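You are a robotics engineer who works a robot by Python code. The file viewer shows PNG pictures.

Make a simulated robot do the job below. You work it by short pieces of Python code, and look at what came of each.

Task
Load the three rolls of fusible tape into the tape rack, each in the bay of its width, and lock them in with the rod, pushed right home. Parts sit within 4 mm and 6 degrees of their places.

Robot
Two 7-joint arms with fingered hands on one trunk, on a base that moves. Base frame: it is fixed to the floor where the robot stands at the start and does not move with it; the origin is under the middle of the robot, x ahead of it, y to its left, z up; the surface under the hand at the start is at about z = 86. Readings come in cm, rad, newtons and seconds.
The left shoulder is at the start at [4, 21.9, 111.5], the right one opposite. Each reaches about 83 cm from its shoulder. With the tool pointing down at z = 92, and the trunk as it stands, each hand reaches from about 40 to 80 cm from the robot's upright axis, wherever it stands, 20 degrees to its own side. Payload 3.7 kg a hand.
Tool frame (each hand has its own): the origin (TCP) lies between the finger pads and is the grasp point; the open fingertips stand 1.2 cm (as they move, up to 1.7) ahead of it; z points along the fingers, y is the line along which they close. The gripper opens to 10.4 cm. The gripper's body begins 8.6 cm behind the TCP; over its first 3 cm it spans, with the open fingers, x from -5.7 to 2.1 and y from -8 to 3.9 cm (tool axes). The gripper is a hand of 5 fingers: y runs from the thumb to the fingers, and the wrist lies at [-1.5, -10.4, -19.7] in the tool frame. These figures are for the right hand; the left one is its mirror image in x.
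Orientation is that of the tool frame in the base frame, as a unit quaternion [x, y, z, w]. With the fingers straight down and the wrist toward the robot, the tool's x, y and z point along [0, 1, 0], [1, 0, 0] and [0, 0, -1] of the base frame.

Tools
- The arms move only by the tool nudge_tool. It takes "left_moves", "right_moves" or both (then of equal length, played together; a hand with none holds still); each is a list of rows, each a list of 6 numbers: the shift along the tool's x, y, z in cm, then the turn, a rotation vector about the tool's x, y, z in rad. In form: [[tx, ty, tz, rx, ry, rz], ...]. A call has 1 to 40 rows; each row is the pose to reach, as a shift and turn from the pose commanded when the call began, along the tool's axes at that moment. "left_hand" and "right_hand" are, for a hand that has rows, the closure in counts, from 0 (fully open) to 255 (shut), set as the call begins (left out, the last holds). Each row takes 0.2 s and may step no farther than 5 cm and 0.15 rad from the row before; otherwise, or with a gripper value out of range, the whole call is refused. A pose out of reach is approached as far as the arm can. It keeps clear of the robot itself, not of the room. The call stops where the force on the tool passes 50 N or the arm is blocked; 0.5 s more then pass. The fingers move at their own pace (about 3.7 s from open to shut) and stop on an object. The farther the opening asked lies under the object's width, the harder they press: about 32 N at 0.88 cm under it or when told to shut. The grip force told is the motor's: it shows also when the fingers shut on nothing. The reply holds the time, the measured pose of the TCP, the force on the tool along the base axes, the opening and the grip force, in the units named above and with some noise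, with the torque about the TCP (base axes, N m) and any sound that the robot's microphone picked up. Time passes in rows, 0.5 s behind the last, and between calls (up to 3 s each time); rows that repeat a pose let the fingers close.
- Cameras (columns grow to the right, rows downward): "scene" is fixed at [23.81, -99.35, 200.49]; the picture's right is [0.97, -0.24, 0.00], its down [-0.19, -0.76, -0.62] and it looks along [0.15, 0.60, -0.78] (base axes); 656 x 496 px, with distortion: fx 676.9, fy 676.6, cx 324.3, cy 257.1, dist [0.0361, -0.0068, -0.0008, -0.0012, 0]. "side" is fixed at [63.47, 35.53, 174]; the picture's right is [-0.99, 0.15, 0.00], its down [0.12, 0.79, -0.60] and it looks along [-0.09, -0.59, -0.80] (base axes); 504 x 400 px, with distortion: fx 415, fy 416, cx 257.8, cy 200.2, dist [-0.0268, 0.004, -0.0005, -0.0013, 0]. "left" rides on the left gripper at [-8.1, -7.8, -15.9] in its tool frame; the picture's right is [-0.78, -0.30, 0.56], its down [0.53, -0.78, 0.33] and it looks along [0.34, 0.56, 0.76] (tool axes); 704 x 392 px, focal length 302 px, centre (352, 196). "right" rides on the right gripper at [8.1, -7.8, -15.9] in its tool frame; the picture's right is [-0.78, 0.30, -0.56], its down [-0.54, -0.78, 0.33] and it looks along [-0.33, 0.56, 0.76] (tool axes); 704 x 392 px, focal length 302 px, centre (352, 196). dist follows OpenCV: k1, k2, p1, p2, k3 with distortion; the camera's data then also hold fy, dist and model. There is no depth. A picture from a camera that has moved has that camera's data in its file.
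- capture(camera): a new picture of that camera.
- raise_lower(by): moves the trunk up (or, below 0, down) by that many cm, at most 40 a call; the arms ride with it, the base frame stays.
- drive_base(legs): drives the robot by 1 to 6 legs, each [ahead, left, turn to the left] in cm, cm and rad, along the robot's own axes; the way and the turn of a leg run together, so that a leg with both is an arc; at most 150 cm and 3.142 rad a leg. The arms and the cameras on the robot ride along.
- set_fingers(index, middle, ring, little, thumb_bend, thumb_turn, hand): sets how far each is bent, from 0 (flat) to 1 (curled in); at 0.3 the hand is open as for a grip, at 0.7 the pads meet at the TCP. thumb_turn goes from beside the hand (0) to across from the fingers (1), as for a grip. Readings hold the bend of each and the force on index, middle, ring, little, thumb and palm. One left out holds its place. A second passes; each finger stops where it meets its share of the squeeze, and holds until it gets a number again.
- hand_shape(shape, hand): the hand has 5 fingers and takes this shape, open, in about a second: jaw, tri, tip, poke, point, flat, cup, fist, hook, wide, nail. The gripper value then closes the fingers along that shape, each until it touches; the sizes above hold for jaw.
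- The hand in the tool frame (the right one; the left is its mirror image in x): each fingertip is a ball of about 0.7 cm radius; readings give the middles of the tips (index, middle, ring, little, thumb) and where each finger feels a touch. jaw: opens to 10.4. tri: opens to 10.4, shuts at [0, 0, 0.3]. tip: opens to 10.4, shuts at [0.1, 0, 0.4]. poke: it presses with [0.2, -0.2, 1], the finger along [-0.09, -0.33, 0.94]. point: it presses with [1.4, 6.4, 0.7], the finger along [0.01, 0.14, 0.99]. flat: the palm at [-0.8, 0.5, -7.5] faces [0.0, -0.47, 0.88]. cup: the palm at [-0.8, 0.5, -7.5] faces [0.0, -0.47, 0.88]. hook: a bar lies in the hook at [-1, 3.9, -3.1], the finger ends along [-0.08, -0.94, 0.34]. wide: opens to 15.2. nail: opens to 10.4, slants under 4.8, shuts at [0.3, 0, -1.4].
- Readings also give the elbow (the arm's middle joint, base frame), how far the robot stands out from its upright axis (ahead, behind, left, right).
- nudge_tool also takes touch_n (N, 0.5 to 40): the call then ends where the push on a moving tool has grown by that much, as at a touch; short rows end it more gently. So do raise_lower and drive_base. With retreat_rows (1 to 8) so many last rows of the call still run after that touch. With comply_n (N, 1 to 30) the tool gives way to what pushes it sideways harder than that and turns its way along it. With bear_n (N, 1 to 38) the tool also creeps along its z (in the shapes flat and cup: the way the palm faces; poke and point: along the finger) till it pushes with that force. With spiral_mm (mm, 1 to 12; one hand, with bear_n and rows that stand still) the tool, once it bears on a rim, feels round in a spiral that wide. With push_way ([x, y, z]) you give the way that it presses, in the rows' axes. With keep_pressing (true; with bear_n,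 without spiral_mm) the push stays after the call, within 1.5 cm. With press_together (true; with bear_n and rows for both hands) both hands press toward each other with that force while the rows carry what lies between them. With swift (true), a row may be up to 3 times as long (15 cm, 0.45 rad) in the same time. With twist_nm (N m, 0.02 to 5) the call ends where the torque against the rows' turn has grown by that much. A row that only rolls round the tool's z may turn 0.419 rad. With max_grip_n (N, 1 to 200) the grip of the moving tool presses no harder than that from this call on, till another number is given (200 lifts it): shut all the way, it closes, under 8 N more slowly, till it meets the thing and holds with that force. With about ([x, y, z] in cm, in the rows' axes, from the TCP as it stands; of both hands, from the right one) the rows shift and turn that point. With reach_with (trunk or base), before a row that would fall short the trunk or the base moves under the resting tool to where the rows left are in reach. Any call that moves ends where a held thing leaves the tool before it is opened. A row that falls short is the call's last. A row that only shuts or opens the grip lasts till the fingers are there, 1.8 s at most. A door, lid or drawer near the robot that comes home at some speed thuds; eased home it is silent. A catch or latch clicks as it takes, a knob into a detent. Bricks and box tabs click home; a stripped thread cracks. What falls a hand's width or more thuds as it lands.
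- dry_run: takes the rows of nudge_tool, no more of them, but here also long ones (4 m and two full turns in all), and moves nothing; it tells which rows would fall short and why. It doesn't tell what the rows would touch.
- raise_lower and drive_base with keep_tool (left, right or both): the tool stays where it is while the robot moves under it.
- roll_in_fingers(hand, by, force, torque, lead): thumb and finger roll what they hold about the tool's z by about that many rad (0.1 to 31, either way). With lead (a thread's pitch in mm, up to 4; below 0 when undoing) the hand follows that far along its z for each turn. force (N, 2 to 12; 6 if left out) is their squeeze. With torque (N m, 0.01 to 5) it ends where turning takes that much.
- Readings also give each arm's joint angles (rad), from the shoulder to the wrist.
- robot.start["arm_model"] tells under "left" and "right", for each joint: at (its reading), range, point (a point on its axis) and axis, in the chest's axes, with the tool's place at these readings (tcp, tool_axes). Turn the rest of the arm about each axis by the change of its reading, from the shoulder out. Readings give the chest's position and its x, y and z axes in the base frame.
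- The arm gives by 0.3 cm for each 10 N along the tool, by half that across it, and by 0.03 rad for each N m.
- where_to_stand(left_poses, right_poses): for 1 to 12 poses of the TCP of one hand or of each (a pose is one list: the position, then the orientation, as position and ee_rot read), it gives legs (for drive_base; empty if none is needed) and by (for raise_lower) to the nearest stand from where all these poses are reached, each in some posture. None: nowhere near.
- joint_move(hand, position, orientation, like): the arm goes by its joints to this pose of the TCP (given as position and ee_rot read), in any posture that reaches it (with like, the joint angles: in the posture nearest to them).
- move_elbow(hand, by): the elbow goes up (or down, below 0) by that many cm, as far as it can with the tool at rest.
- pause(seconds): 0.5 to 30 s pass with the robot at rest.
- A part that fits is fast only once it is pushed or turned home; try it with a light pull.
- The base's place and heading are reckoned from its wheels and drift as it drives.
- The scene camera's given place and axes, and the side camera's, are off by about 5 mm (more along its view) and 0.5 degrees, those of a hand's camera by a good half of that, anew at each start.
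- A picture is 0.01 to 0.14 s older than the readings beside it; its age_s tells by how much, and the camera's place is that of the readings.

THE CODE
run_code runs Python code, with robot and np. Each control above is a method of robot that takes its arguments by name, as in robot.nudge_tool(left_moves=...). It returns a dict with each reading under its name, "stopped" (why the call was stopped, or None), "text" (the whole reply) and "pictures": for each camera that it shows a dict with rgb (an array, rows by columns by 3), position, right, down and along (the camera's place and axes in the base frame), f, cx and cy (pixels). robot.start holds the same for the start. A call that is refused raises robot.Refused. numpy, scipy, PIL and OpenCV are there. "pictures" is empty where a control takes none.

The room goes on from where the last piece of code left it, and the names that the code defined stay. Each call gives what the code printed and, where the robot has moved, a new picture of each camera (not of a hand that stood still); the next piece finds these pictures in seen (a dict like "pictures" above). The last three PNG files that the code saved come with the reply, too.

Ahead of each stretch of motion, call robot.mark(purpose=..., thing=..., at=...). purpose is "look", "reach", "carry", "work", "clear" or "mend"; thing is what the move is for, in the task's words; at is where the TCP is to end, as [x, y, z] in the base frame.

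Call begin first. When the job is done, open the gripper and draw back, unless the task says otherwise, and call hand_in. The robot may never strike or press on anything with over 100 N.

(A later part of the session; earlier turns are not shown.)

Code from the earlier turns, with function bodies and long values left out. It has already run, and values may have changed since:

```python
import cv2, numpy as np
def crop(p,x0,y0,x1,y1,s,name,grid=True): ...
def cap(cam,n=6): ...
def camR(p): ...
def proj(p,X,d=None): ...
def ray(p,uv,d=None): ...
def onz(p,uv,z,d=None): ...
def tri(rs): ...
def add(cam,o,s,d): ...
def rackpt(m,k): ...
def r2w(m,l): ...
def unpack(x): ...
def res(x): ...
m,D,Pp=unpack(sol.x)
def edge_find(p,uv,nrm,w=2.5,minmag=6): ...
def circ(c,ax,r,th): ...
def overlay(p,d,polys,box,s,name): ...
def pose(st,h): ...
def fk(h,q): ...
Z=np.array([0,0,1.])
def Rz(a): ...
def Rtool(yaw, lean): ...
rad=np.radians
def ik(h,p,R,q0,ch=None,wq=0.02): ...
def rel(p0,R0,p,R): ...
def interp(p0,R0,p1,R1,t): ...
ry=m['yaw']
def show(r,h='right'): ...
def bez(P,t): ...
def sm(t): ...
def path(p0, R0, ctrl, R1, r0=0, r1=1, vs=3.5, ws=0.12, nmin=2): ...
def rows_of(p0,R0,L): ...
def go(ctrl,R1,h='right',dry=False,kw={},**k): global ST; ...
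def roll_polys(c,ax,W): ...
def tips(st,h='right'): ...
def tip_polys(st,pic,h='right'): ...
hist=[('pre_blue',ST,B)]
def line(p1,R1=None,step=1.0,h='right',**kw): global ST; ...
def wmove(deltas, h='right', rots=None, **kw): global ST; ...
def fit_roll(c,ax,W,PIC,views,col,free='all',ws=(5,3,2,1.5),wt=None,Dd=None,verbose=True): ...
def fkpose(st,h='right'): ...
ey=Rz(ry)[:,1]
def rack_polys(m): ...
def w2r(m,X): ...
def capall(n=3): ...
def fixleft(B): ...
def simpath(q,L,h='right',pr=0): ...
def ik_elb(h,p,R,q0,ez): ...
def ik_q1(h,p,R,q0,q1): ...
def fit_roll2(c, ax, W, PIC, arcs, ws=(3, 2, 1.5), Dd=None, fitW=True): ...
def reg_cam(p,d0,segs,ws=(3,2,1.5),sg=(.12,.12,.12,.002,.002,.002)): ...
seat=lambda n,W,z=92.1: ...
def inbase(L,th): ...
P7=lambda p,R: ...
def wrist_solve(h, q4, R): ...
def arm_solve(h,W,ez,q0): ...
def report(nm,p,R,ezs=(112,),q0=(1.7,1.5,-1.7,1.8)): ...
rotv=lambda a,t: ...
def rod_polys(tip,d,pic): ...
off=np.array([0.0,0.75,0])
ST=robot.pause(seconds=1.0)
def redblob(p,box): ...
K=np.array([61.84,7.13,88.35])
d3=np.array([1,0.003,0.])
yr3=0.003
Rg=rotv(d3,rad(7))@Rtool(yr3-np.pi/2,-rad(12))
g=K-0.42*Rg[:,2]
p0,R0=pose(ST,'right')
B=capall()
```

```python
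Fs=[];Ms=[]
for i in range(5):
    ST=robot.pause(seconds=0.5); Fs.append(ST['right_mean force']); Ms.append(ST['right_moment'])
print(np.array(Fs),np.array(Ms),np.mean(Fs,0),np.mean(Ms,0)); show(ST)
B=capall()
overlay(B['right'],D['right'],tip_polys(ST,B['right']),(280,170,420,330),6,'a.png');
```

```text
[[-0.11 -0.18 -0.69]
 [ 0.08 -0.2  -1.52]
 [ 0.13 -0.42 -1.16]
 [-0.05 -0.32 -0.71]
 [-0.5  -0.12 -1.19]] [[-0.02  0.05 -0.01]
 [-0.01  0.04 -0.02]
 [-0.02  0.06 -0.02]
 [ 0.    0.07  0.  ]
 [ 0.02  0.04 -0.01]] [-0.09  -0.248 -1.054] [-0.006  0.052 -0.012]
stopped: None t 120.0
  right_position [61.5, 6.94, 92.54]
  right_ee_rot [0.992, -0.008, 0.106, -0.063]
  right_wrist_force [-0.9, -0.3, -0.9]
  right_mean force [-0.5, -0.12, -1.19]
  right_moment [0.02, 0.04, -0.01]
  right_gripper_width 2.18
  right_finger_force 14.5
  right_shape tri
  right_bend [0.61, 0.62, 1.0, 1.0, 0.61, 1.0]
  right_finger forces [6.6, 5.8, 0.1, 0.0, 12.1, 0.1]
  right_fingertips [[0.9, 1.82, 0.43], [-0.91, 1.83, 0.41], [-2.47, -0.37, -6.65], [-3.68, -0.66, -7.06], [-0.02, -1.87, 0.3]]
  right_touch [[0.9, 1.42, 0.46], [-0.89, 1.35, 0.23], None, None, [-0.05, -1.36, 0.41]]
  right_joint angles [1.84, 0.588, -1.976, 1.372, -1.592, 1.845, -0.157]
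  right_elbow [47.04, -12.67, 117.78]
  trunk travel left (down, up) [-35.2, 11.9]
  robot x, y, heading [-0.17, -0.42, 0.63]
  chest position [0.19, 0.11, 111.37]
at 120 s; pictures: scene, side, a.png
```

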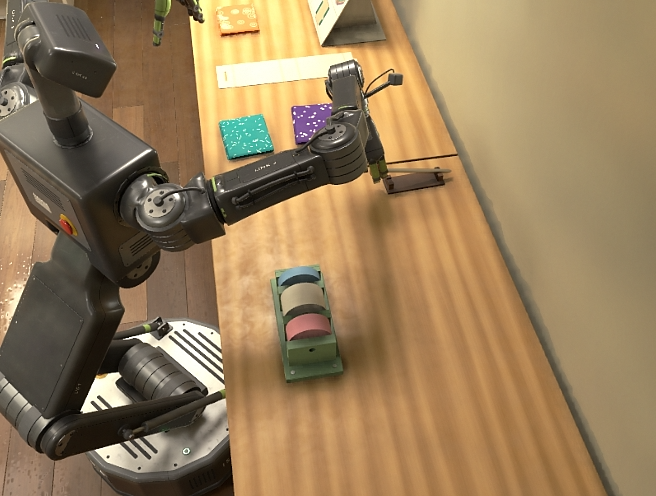

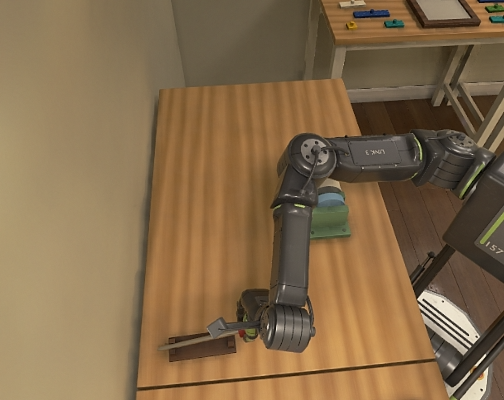

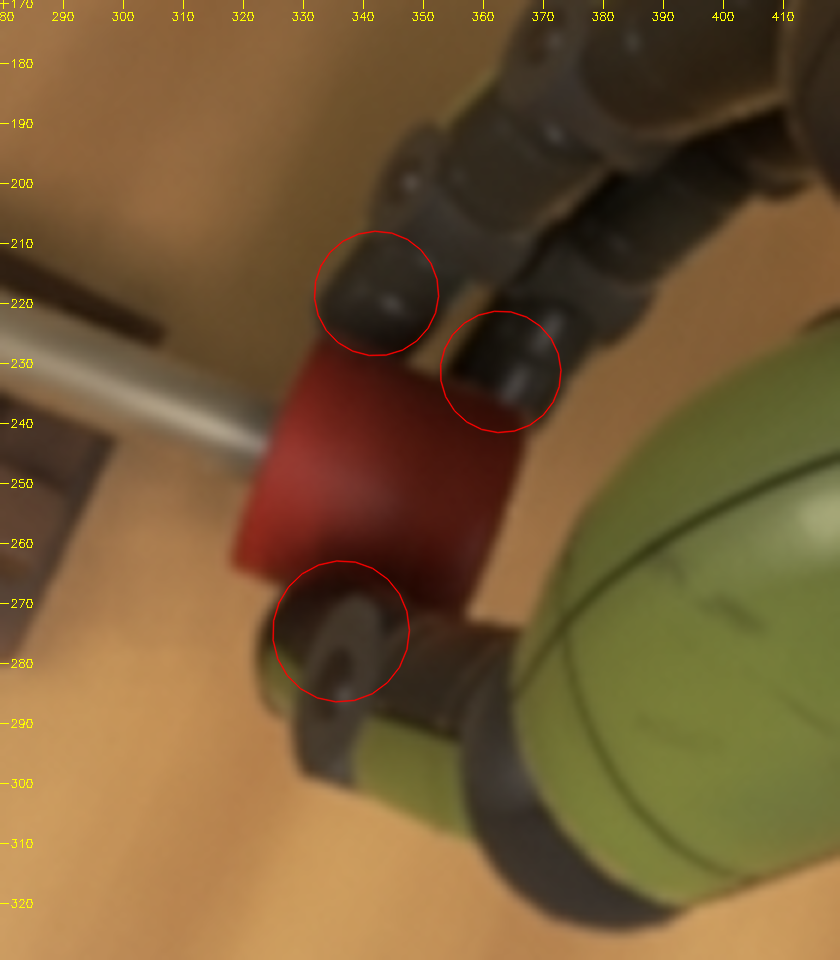

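```python
robot.mark(purpose='mend',thing='rod (its knob)',at=[61.6,7.05,88.75])
ts=[.12,.3,.5,.7,.88,1]
p0,R0=pose(ST,'right')
rv=R0[:,1]*(-rad(13))
print((rotv(rv,1)@R0)[:,2])
rows=[[float(x) for x in np.r_[R0.T@(np.array([0.05,0,-3.8])*t),R0.T@rv*t]] for t in ts]
d=robot.dry_run(right_moves=rows)['text']; print(d)
if d.startswith('every'):
    wmove([np.array([0.05,0,-3.8])*t for t in ts],rots=[rv*t for t in ts],touch_n=4)
    B=capall()
    overlay(B['right'],D['right'],tip_polys(ST,B['right']),(280,170,420,330),6,'a.png')
    overlay(B['scene'],D['scene'],rod_polys(K-off+18.9*d3,d3,B['scene']),(340,125,470,215),8,'b.png');
```

```text
[-0.014  0.127 -0.992]
every row is in reach
right fingertips at the last pose, as now bent (base frame): [[62.4, 5.5, 88.1], [60.6, 5.5, 88.1], [59.2, 6.8, 95.4], [58.0, 6.9, 95.8], [61.6, 9.1, 88.7]]
stopped: None t 122.0
  right_position [61.5, 7.17, 88.89]
  right_ee_rot [0.998, -0.002, -0.007, -0.061]
  right_wrist_force [0.7, -0.2, -0.2]
  right_moment [-0.01, -0.06, -0.03]
  right_gripper_width 2.14
  right_finger_force 15.4
  right_shape tri
  right_bend [0.62, 0.62, 1.0, 1.0, 0.62, 1.0]
  right_finger forces [7.3, 5.9, 0.0, 0.0, 12.8, 0.1]
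  right_fingertips [[0.9, 1.82, 0.43], [-0.91, 1.83, 0.41], [-2.47, -0.37, -6.65], [-3.68, -0.66, -7.06], [-0.11, -1.97, 0.3]]
  right_touch [[0.89, 1.3, 0.39], [-0.92, 1.3, 0.53], None, None, [0.0, -1.44, 0.39]]
  right_joint angles [1.737, 0.541, -1.953, 1.143, -1.503, 1.852, -0.4]
  right_elbow [47.48, -10.85, 115.15]
  right joints allow a turn about the tool's z of [3.491, -2.443]
  trunk travel left (down, up) [-35.2, 11.9]
  robot x, y, heading [-0.16, -0.42, 0.63]
  chest position [0.17, 0.12, 111.37]
at 122 s; pictures: scene, right, side, a.png, b.png
```

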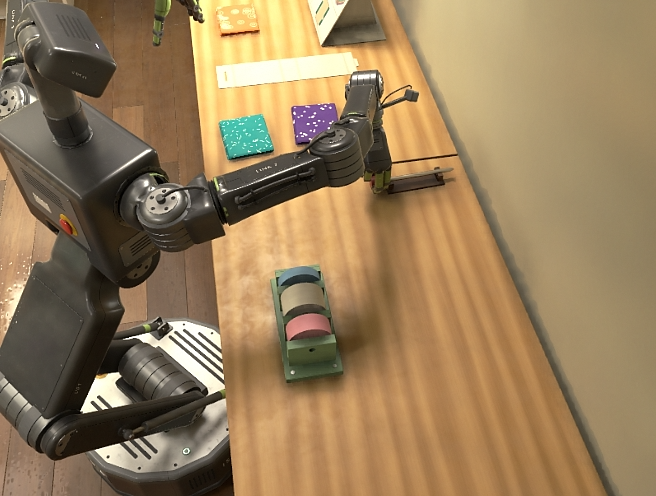

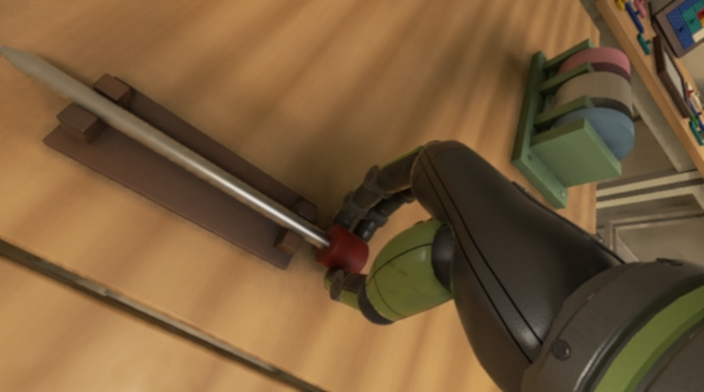

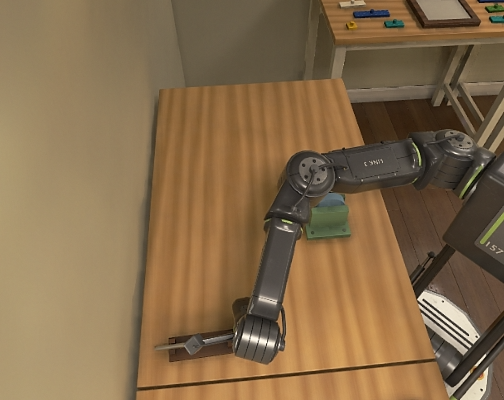

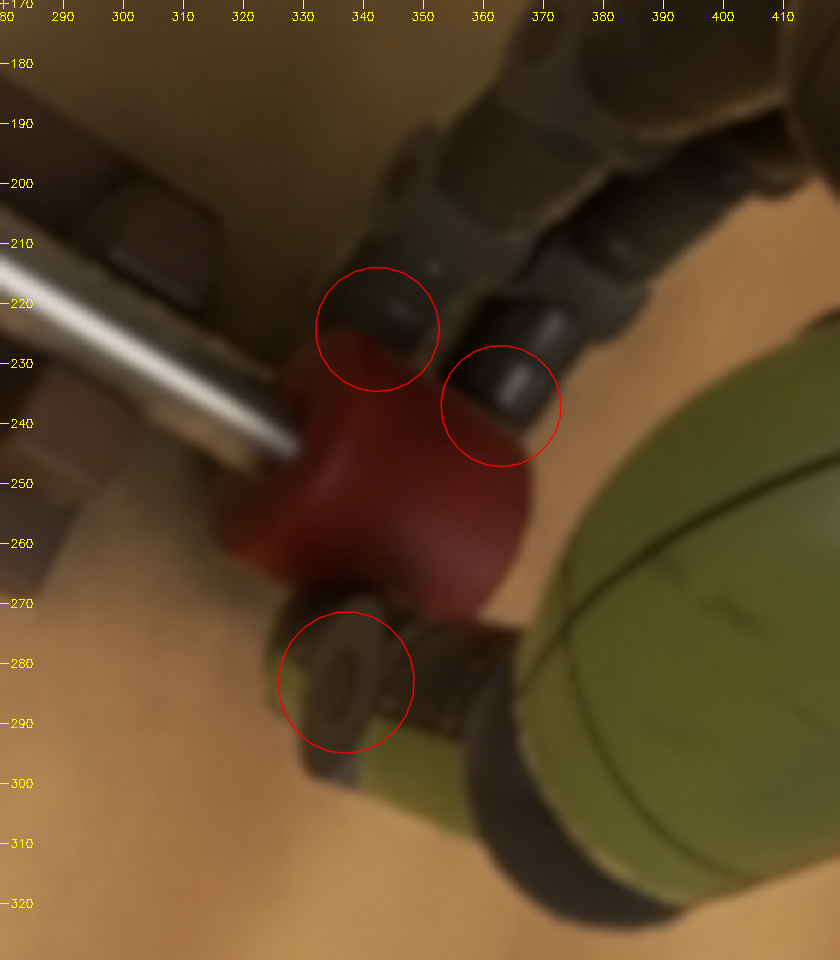

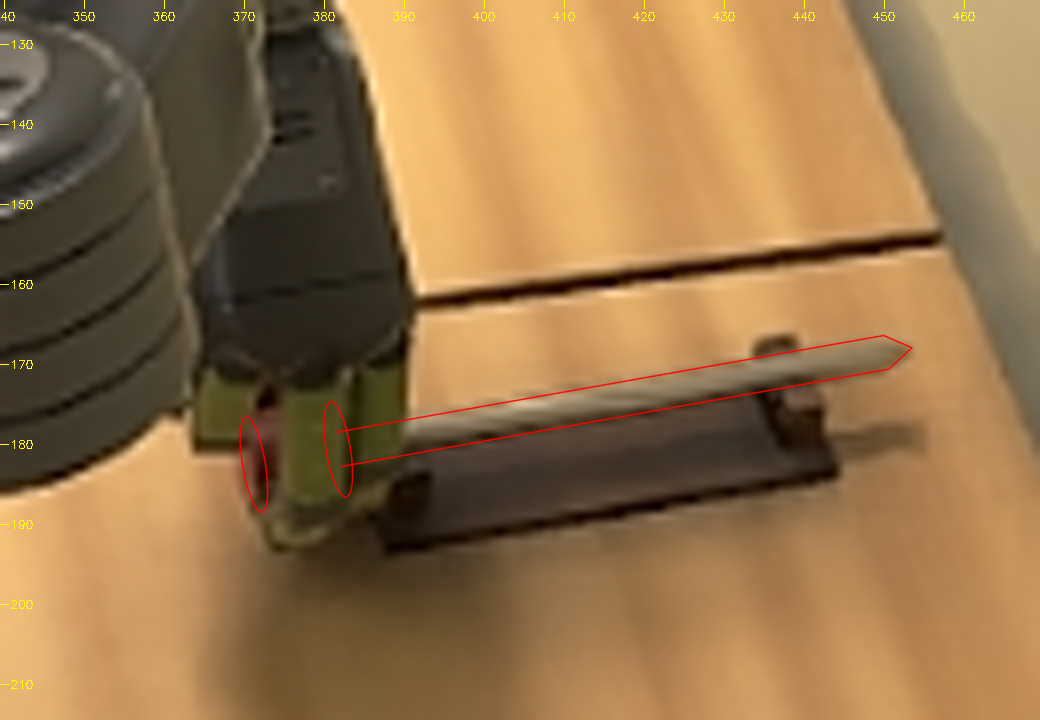

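```python
wmove([[0,0,0]]*4,right_hand=255,max_grip_n=30)
ff=ST['right_finger forces']
if ff[4]>16 and min(ff[0],ff[1])>5:
    robot.mark(purpose='carry',thing='rod',at=[float(x) for x in r2w(m,[0,-20.5,92.3])])
    wmove([[0,0,z] for z in (0.2,0.7,1.4,2.2,3.0,3.6,4.0)])
B=capall(); hist.append(('rod_up2',ST,B)); dz=ST['right_position'][2]-88.8
overlay(B['right'],D['right'],tip_polys(ST,B['right']),(280,170,420,330),6,'a.png')
overlay(B['right'],D['right'],rod_polys(K+18.9*d3+dz*Z,d3,B['right']),(0,20,420,330),2,'c.png')
overlay(B['scene'],D['scene'],rod_polys(K-off+18.9*d3+dz*Z,d3,B['scene']),(340,125,470,215),8,'b.png');
```

```text
stopped: None t 123.0
  right_position [61.51, 7.13, 88.89]
  right_ee_rot [0.998, -0.004, -0.007, -0.061]
  right_wrist_force [-0.7, -0.4, 0.8]
  right_mean force [-0.16, -0.26, 0.17]
  right_moment [0.01, -0.01, -0.08]
  right_gripper_width 1.9
  right_finger_force 30.4
  right_shape tri
  right_bend [0.62, 0.62, 1.0, 1.0, 0.62, 1.0]
  right_finger forces [14.0, 13.9, 0.0, 0.0, 27.4, 0.0]
  right_fingertips [[0.84, 1.69, 0.36], [-0.72, 1.63, 0.32], [-2.47, -0.37, -6.65], [-3.62, -0.65, -7.06], [-0.09, -1.8, 0.4]]
  right_touch [[0.84, 1.24, 0.41], [-0.7, 1.33, 0.46], None, None, [0.02, -1.43, 0.41]]
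  right_joint angles [1.737, 0.541, -1.953, 1.143, -1.503, 1.854, -0.4]
  right_elbow [47.48, -10.85, 115.15]
  right joints allow a turn about the tool's z of [3.491, -2.443]
  trunk travel left (down, up) [-35.2, 11.9]
  robot x, y, heading [-0.17, -0.42, 0.63]
  chest position [0.17, 0.11, 111.37]
stopped: None t 124.7
  right_position [61.47, 7.03, 92.62]
  right_ee_rot [0.998, -0.002, -0.008, -0.061]
  right_wrist_force [-0.2, 0.1, -1.6]
  right_moment [0.02, 0.04, 0.03]
  right_gripper_width 1.83
  right_finger_force 29.9
  right_shape tri
  right_bend [0.62, 0.63, 1.0, 1.0, 0.62, 1.0]
  right_finger forces [13.3, 13.9, 0.0, 0.1, 27.0, 0.0]
  right_fingertips [[0.84, 1.69, 0.36], [-0.72, 1.63, 0.32], [-2.47, -0.37, -6.65], [-3.62, -0.65, -7.06], [0.13, -1.77, 0.25]]
  right_touch [[0.89, 1.28, 0.45], [-0.74, 1.24, 0.28], None, None, [0.08, -1.44, 0.4]]
  right_joint angles [1.838, 0.527, -2.019, 1.141, -1.422, 1.88, -0.424]
  right_elbow [46.79, -10.6, 118.21]
  right joints allow a turn about the tool's z of [3.491, -2.618]
  trunk travel left (down, up) [-35.2, 11.9]
  robot x, y, heading [-0.17, -0.42, 0.63]
  chest position [0.2, 0.11, 111.42]
at 125 s; pictures: scene, right, side, a.png, c.png, b.png
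```

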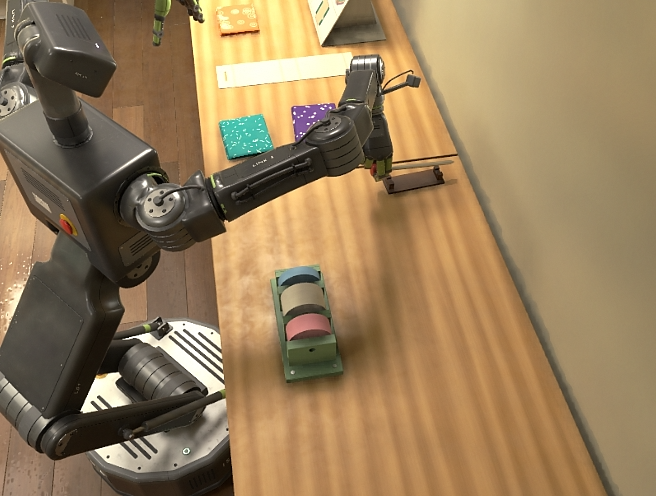

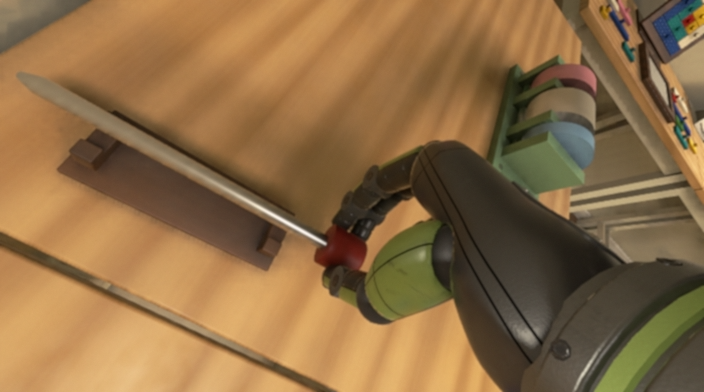

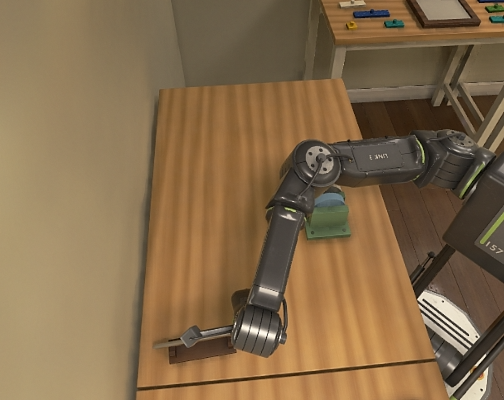

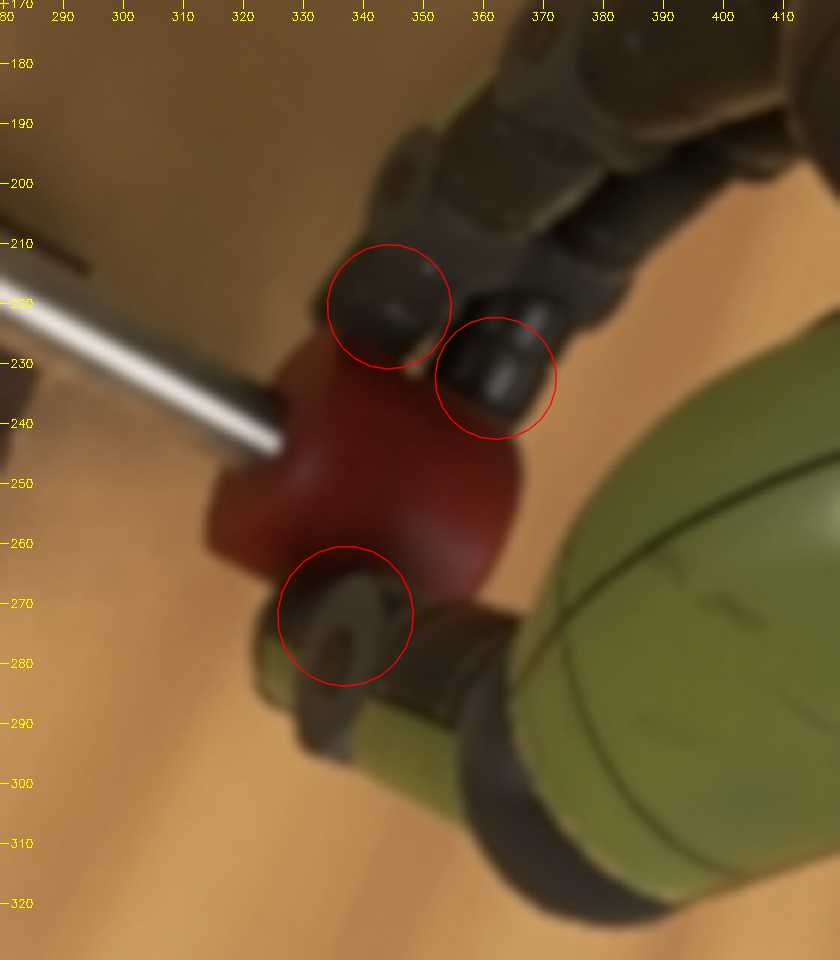

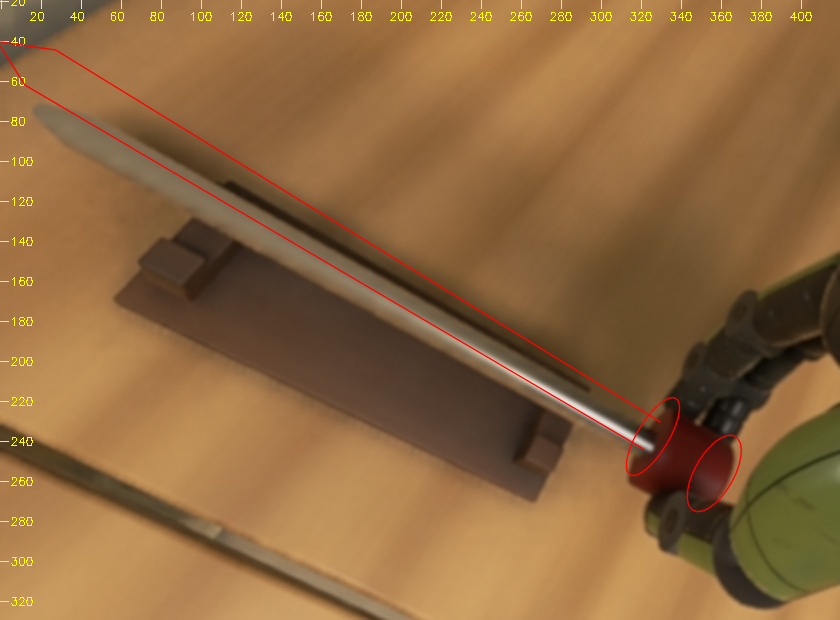

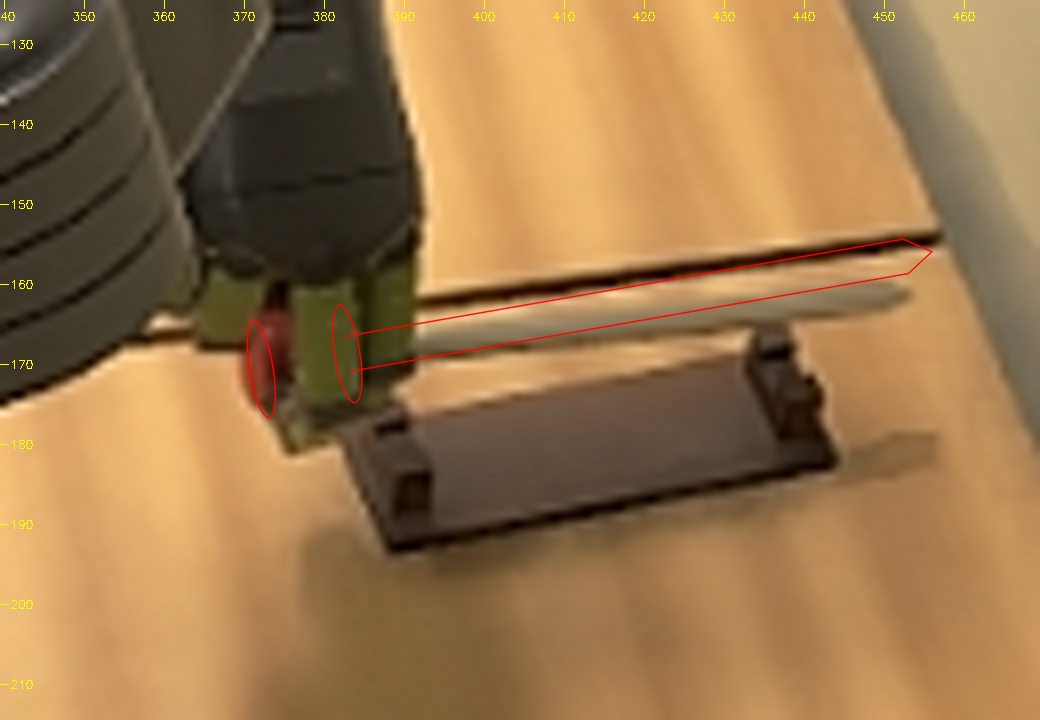

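```python
B2=capall(2)
print(np.abs(B2['right']['rgb'].astype(float)-B['right']['rgb'])[60:110,5:80].mean())
p0,R0=pose(ST,'right'); bx,by,bth=ST['robot x, y, heading']
pr_=Rz(-bth)@(p0-[bx,by,0]); Rr_=Rz(-bth)@R0; qc=np.array(ST['right_joint angles'])
for base in ([0,0],[-2,-7],[-3,-12]):
  for ph in (20,35):
    b=np.r_[base,0]; Ri=rotv(ey,rad(ph))@Rtool(ry,rad(-6)); gi=r2w(m,[0,-20.8,92.5])-b
    print('---',base,ph,(pr_+b).round(1))
    q,o=simpath(qc,path(pr_,Rr_,[np.array([pr_[0],gi[1]-3,94]),gi],Ri)); print('pre ',q.round(2),round(max(x[1] for x in o),2),o[-1][2][3].round(0))
    q,o=simpath(q,path(gi,Ri,[gi+19.5*ey],Ri)); print('in  ',q.round(2),round(max(x[1] for x in o),2),o[-1][2][3].round(0))
    Rq=rotv(ey,rad(ph))@Rtool(ry,rad(-55))
    q,o=simpath(q,path(gi+19.5*ey,Ri,[gi+15*ey],Rq)); print('push',q.round(2),round(max(x[1] for x in o),2),o[-1][2][3].round(0))
crop(B2['right'],0,40,140,130,5,'a.png');
```

```text
3.2346666666666666
--- [0, 0] 20 [ 54.2 -30.3  92.6]
pre  [ 1.46  1.67 -1.38  1.63 -1.57  1.35 -2.97] 2.89 [  3. -54. 112.]
in   [ 1.84  1.54 -1.75  2.06 -1.61  1.35 -2.5 ] 2.56 [  7. -54. 112.]
push [ 1.85  1.76 -1.99  1.64 -0.77  1.09 -2.97] 0.0 [  0. -53. 110.]
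--- [0, 0] 35 [ 54.2 -30.3  92.6]
pre  [ 1.74  1.51 -1.65  1.44 -1.57  1.6  -2.97] 3.22 [  8. -54. 112.]
in   [ 1.14  1.34 -0.97  1.85 -1.56  1.69 -2.53] 2.87 [ 13. -52. 109.]
push [ 0.93  1.64 -1.13  1.54 -0.73  1.22 -2.81] 0.0 [  4. -54. 113.]
--- [-2, -7] 20 [ 52.2 -37.3  92.6]
pre  [ 2.1   1.61 -1.99  1.7  -1.54  1.37 -2.94] 0.0 [  5. -54. 111.]
in   [ 2.05  1.33 -2.01  2.12 -1.63  1.27 -2.24] 0.0 [ 13. -52. 115.]
push [ 2.    1.71 -2.15  1.83 -0.89  0.92 -2.76] 0.0 [  2. -54. 109.]
--- [-2, -7] 35 [ 52.2 -37.3  92.6]
pre  [ 1.98  1.42 -1.96  1.48 -1.43  1.55 -2.97] 0.0 [ 10. -53. 114.]
in   [ 1.95  1.19 -1.95  1.89 -1.4   1.43 -2.35] 0.0 [ 17. -51. 116.]
push [ 1.83  1.59 -1.98  1.72 -0.86  1.09 -2.58] 0.0 [  6. -54. 111.]
--- [-3, -12] 20 [ 51.2 -42.3  92.6]
pre  [ 2.08  1.56 -2.    1.82 -1.56  1.34 -2.77] 0.0 [  6. -54. 112.]
in   [ 2.02  1.18 -2.    2.13 -1.64  1.24 -2.07] 0.0 [ 17. -51. 117.]
push [ 1.9   1.64 -2.08  1.95 -0.95  0.77 -2.62] 0.0 [  4. -54. 110.]
--- [-3, -12] 35 [ 51.2 -42.3  92.6]
pre  [ 1.96  1.37 -1.95  1.6  -1.42  1.52 -2.81] 0.0 [ 12. -53. 114.]
in   [ 1.93  1.06 -1.92  1.9  -1.39  1.39 -2.22] 0.0 [ 20. -49. 117.]
push [ 1.76  1.53 -1.93  1.84 -0.92  0.97 -2.45] 0.0 [  7. -54. 112.]
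at 125 s; pictures: a.png
```

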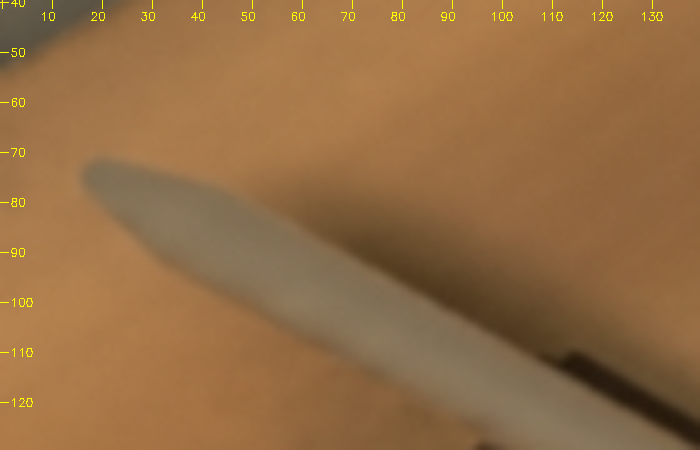

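```python
wv=np.array([-2.5,-12,0]); bv=Rz(-0.315)@wv/0.984
ST=robot.drive_base(legs=[[float(bv[0]),float(bv[1]),-0.625]]); show(ST)
B=capall(); hist.append(('turned_back',ST,B))
crop(B['right'],0,40,140,130,5,'a.png')
overlay(B['scene'],D['scene'],tip_polys(ST,B['scene']),(340,280,540,440),5,'b.png')
overlay(B['side'],D['side'],tip_polys(ST,B['side']),(170,80,350,220),5,'c.png');
```

```text
stopped: None t 127.2
  right_position [51.73, -41.85, 92.72]
  right_ee_rot [0.95, -0.306, 0.01, -0.061]
  right_wrist_force [0.6, -0.5, -1.1]
  right_moment [0.04, 0.07, -0.04]
  right_gripper_width 1.83
  right_finger_force 29.9
  right_shape tri
  right_bend [0.62, 0.63, 1.0, 1.0, 0.61, 1.0]
  right_finger forces [13.0, 13.8, 0.0, 0.0, 26.4, 0.0]
  right_fingertips [[0.84, 1.69, 0.36], [-0.72, 1.63, 0.32], [-2.47, -0.37, -6.65], [-3.62, -0.65, -7.06], [0.18, -1.84, 0.31]]
  right_touch [[0.84, 1.3, 0.44], [-0.69, 1.18, 0.34], None, None, [0.26, -1.4, 0.37]]
  right_joint angles [1.838, 0.529, -2.019, 1.141, -1.422, 1.88, -0.424]
  right_elbow [29.42, -47.97, 117.76]
  trunk travel left (down, up) [-35.3, 11.9]
  robot x, y, heading [-2.74, -11.75, 0.015]
  chest position [-2.31, -12.08, 111.58]
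at 127 s; pictures: scene, right, left, side, a.png, b.png, c.png
```

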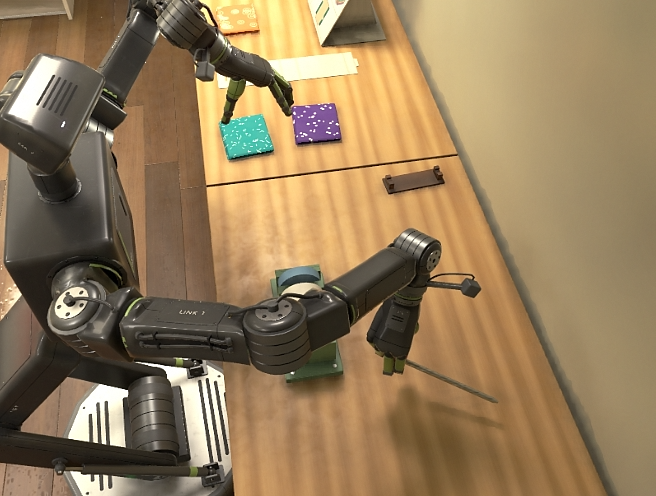

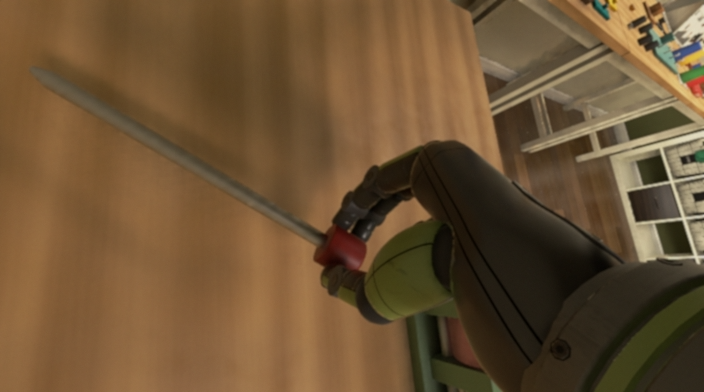

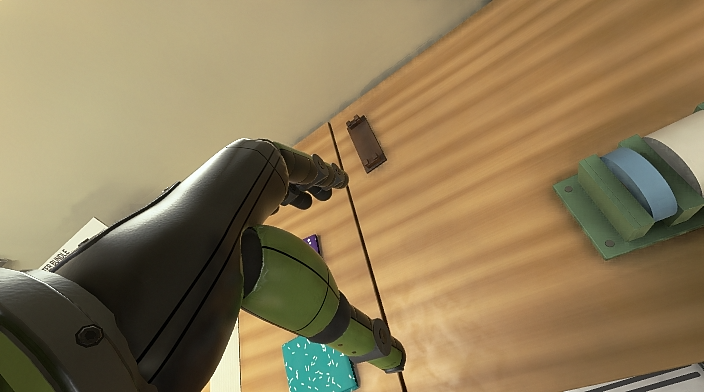

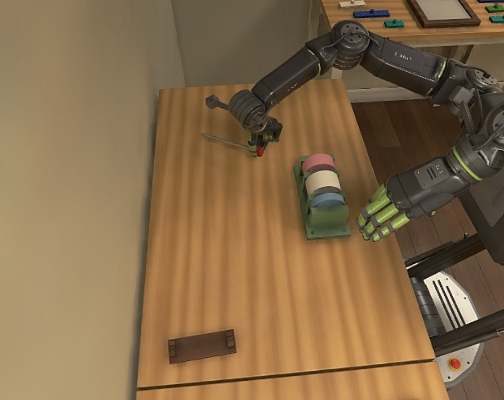

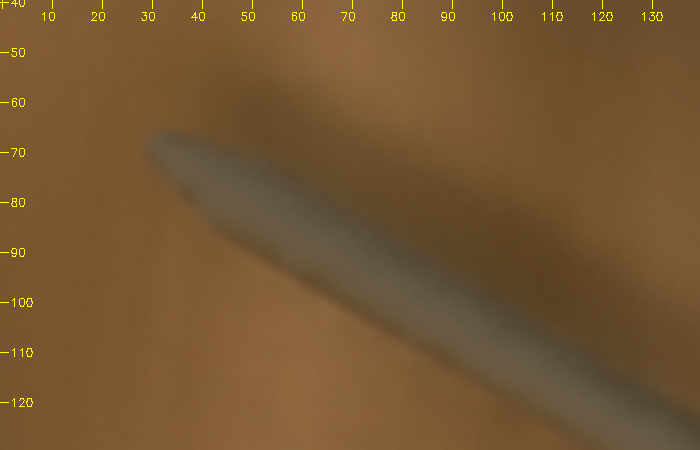

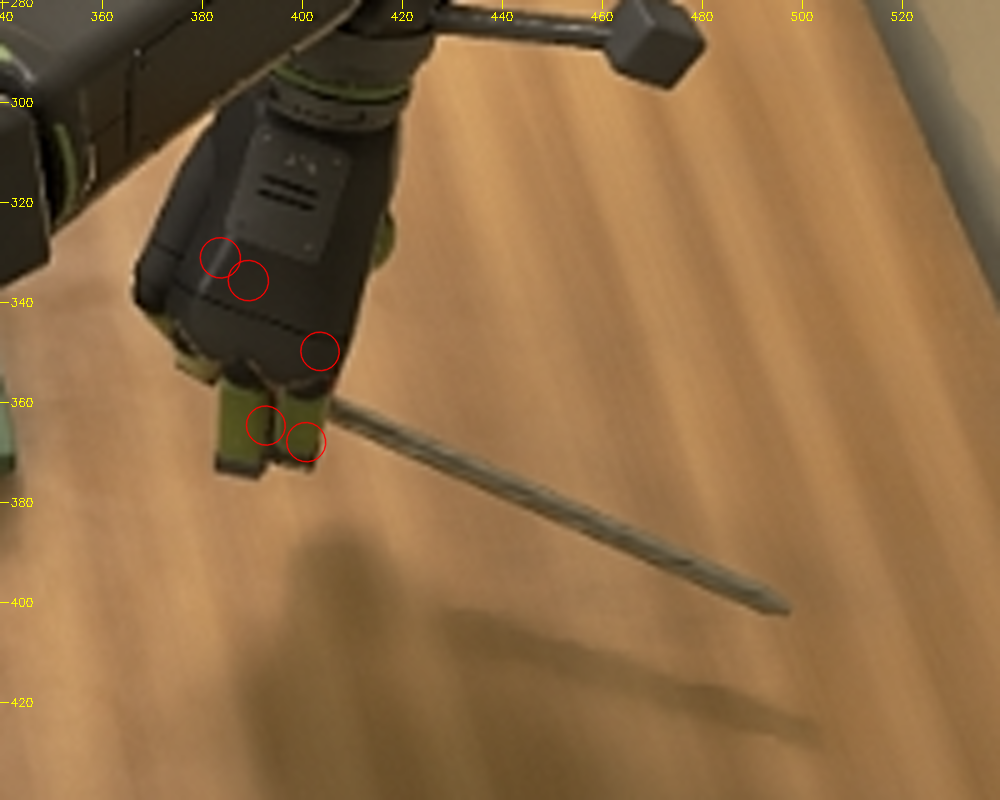

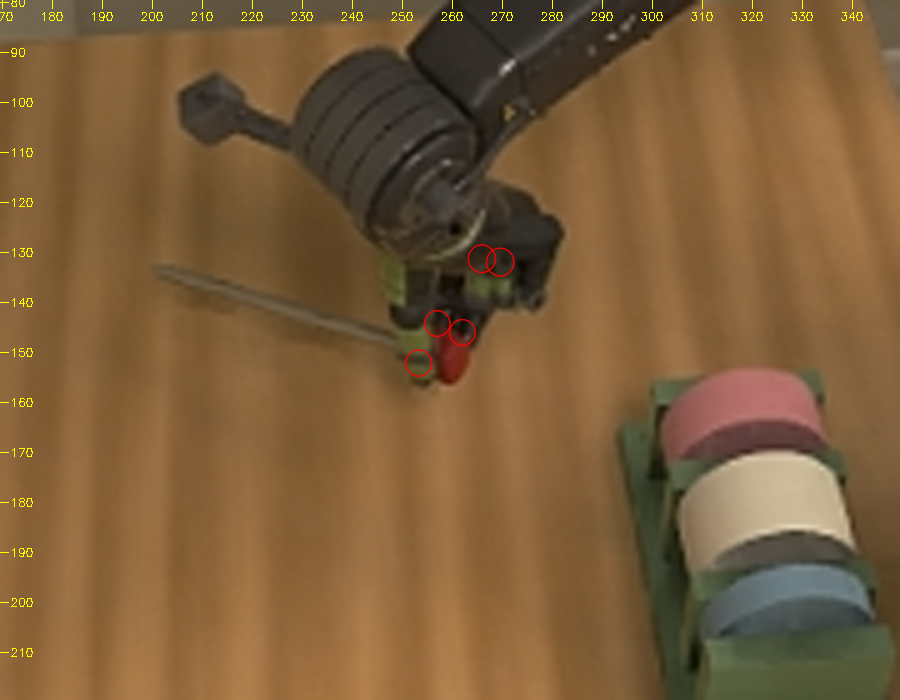

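```python
def plane(p,u1,u2,d):
    c,v1=ray(p,u1,d); _,v2=ray(p,u2,d); n=np.cross(v1,v2); return n/np.linalg.norm(n)
us=np.array([340+791/5,280+610/5]); us2=np.array([340+345/5,280+414/5]); ud=np.array([170+151/5,80+268/5]); ud2=np.array([170+390/5,80+339/5])
tip,e=tri([ray(B['scene'],us,D['scene']),ray(B['side'],ud,D['side'])])
dw=np.cross(plane(B['scene'],us,us2,D['scene']),plane(B['side'],ud,ud2,D['side'])); dw/=np.linalg.norm(dw); dw*=np.sign(dw[0])
p0,R0=pose(ST,'right'); dt=dw@R0; Kt=np.array([0.1,0,0.4]); print(tip,e,dw,dt)
off=(p0+R0@Kt)-(tip-19.05*dw); print('readings-world',off)
Rq=rotv(ey,rad(15))@Rtool(ry,0)
v=np.cross(Rq@dt,ey); Ri=rotv(v/np.linalg.norm(v),np.arcsin(np.linalg.norm(v)))@Rq
gi=r2w(m,[0,-19.05-2.5,92.2])+np.r_[off[:2],0]-Ri@Kt
ctrl=[p0+[-3,-10,1],gi+[8,-4,0.8],gi]
L=go(ctrl,Ri,vs=2,ws=0.09,dry=True)
bx,by,bth=ST['robot x, y, heading']
def inrob(L): return [(Rz(-bth)@(p-[bx,by,0]),Rz(-bth)@R) for p,R in L]
simpath(np.array(ST['right_joint angles']),inrob(L),pr=6)
for p,R in L[12:]: print('tip',w2r(m,p-off+R@(Kt+19.05*dt)))
print(robot.dry_run(right_moves=rows_of(p0,R0,L+[(gi+s*ey,Ri) for s in (4,8,12,16,20.5)]))['text'])
```

```text
[ 66.773 -52.9    89.749] [np.float64(0.01619273001317717), np.float64(0.016192730013180695)] [ 0.793 -0.598 -0.12 ] [0.995 0.036 0.098]
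readings-world [ 0.16  -0.352  0.286]
27 rows; every row is in reach
   [ 53.9 -31.3  92.8] [ 1.84  0.54 -2.02  1.13 -1.43  1.87 -0.46] e 0.0 elb [ 31. -37. 118.] wr [ 58. -24. 114.]
   [ 50.9 -38.9  93.3] [ 1.96  0.86 -2.07  1.47 -1.65  1.71 -0.91] e 0.0 elb [ 25. -45. 119.] wr [ 51. -32. 115.]
   [ 47.9 -43.8  93.3] [ 2.05  1.15 -2.09  1.67 -1.81  1.51 -1.46] e 0.0 elb [ 17. -50. 117.] wr [ 44. -39. 115.]
   [ 44.4 -47.   93.2] [ 2.11  1.41 -2.07  1.74 -1.79  1.34 -2.12] e 0.0 elb [ 10. -53. 114.] wr [ 39. -46. 115.]
   [ 38.9 -47.5  92.7] [ 2.15  1.63 -2.03  1.8  -1.61  1.29 -2.8 ] e 0.0 elb [  5. -54. 111.] wr [ 34. -50. 114.]
   [ 37.6 -46.9  92.6] [ 2.15  1.66 -2.03  1.84 -1.59  1.31 -2.87] e 0.0 elb [  4. -54. 110.] wr [ 32. -50. 114.]
tip [27.215 -9.453 90.649]
tip [25.943 -8.653 90.752]
tip [24.526 -7.886 90.86 ]
tip [22.965 -7.162 90.974]
tip [21.266 -6.488 91.091]
tip [19.432 -5.874 91.21 ]
tip [17.467 -5.322 91.329]
tip [15.373 -4.835 91.447]
tip [13.15  -4.411 91.562]
tip [10.793 -4.043 91.67 ]
tip [ 8.287 -3.714 91.768]
tip [ 5.601 -3.39  91.85 ]
tip [ 2.655 -2.995 91.905]
tip [ 0.676 -2.646 91.916]
tip [-0.    -2.5   91.914]
every row is in reach
right fingertips at the last pose, as now bent (base frame): [[38.5, -36.7, 91.7], [38.4, -38.3, 91.7], [38.0, -40.8, 98.6], [37.9, -42.0, 99.1], [35.1, -37.3, 92.6]]
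at 127 s; pictures: scene, side
```

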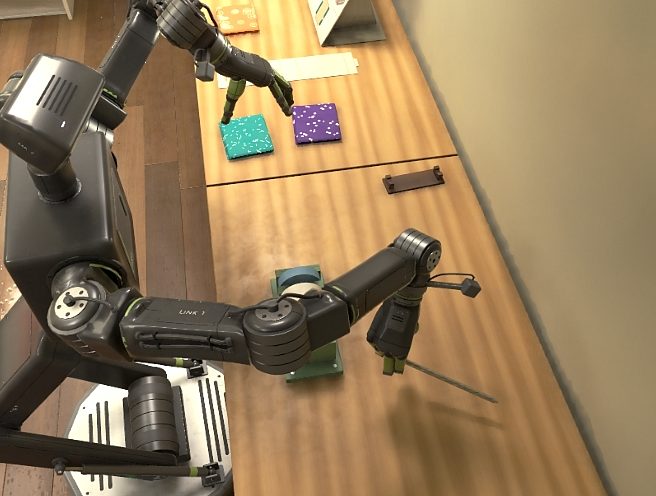

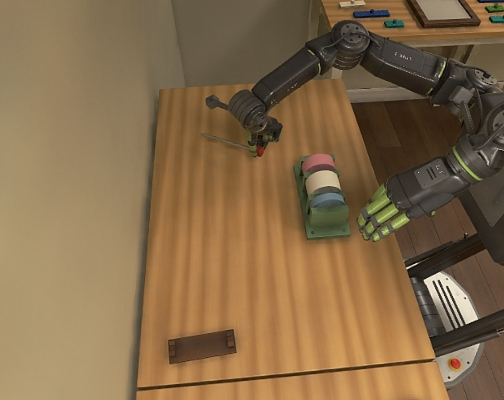

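```python
ctrl[-1]=gi+0.25*Z
L=go(ctrl,Ri,vs=1.8,ws=0.085)
B=capall(5); hist.append(('pre_ins',ST,B))
ideal=lambda pic,y:rod_polys(r2w(m,[0,y,92.16]),ey,pic)
hole=[circ(r2w(m,[0,0,92.16]),ey,0.6,np.linspace(0,6.3,24))]
overlay(B['right'],D['right'],hole,(0,20,200,160),5,'a.png')
overlay(B['scene'],D['scene'],ideal(B['scene'],-2.5)+hole,(260,320,400,480),6,'b.png')
overlay(B['side'],D['side'],ideal(B['side'],-2.5),(270,80,350,180),9,'c.png');
```

```text
28 rows; every row is in reach
stopped: None t 133.8
  right_position [35.58, -57.9, 92.88]
  right_ee_rot [0.713, 0.687, -0.052, -0.128]
  right_wrist_force [0.4, -0.8, -1.1]
  right_moment [-0.09, -0.01, 0.0]
  right_gripper_width 1.78
  right_finger_force 30.3
  right_shape tri
  right_bend [0.62, 0.63, 1.0, 1.0, 0.61, 1.0]
  right_finger forces [13.7, 13.7, 0.0, 0.0, 26.7, 0.1]
  right_fingertips [[0.92, 1.79, 0.33], [-0.95, 1.74, 0.4], [-2.47, -0.37, -6.65], [-3.62, -0.65, -7.06], [0.01, -1.8, 0.35]]
  right_touch [[0.88, 1.37, 0.46], [-0.85, 1.34, 0.52], None, None, [0.01, -1.45, 0.45]]
  right_joint angles [2.054, 1.663, -1.922, 1.861, -1.585, 1.309, -2.85]
  right_elbow [1.15, -65.5, 110.52]
  right joints allow a turn about the tool's z of [2.618, 0.0]
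  trunk travel left (down, up) [-35.3, 11.9]
  robot x, y, heading [-2.74, -11.75, 0.015]
  chest position [-2.57, -12.35, 111.58]
err [-0.01   0.184  0.056] [-0.143 -0.163  0.141]
at 134 s; pictures: scene, right, side, a.png, b.png, c.png
```

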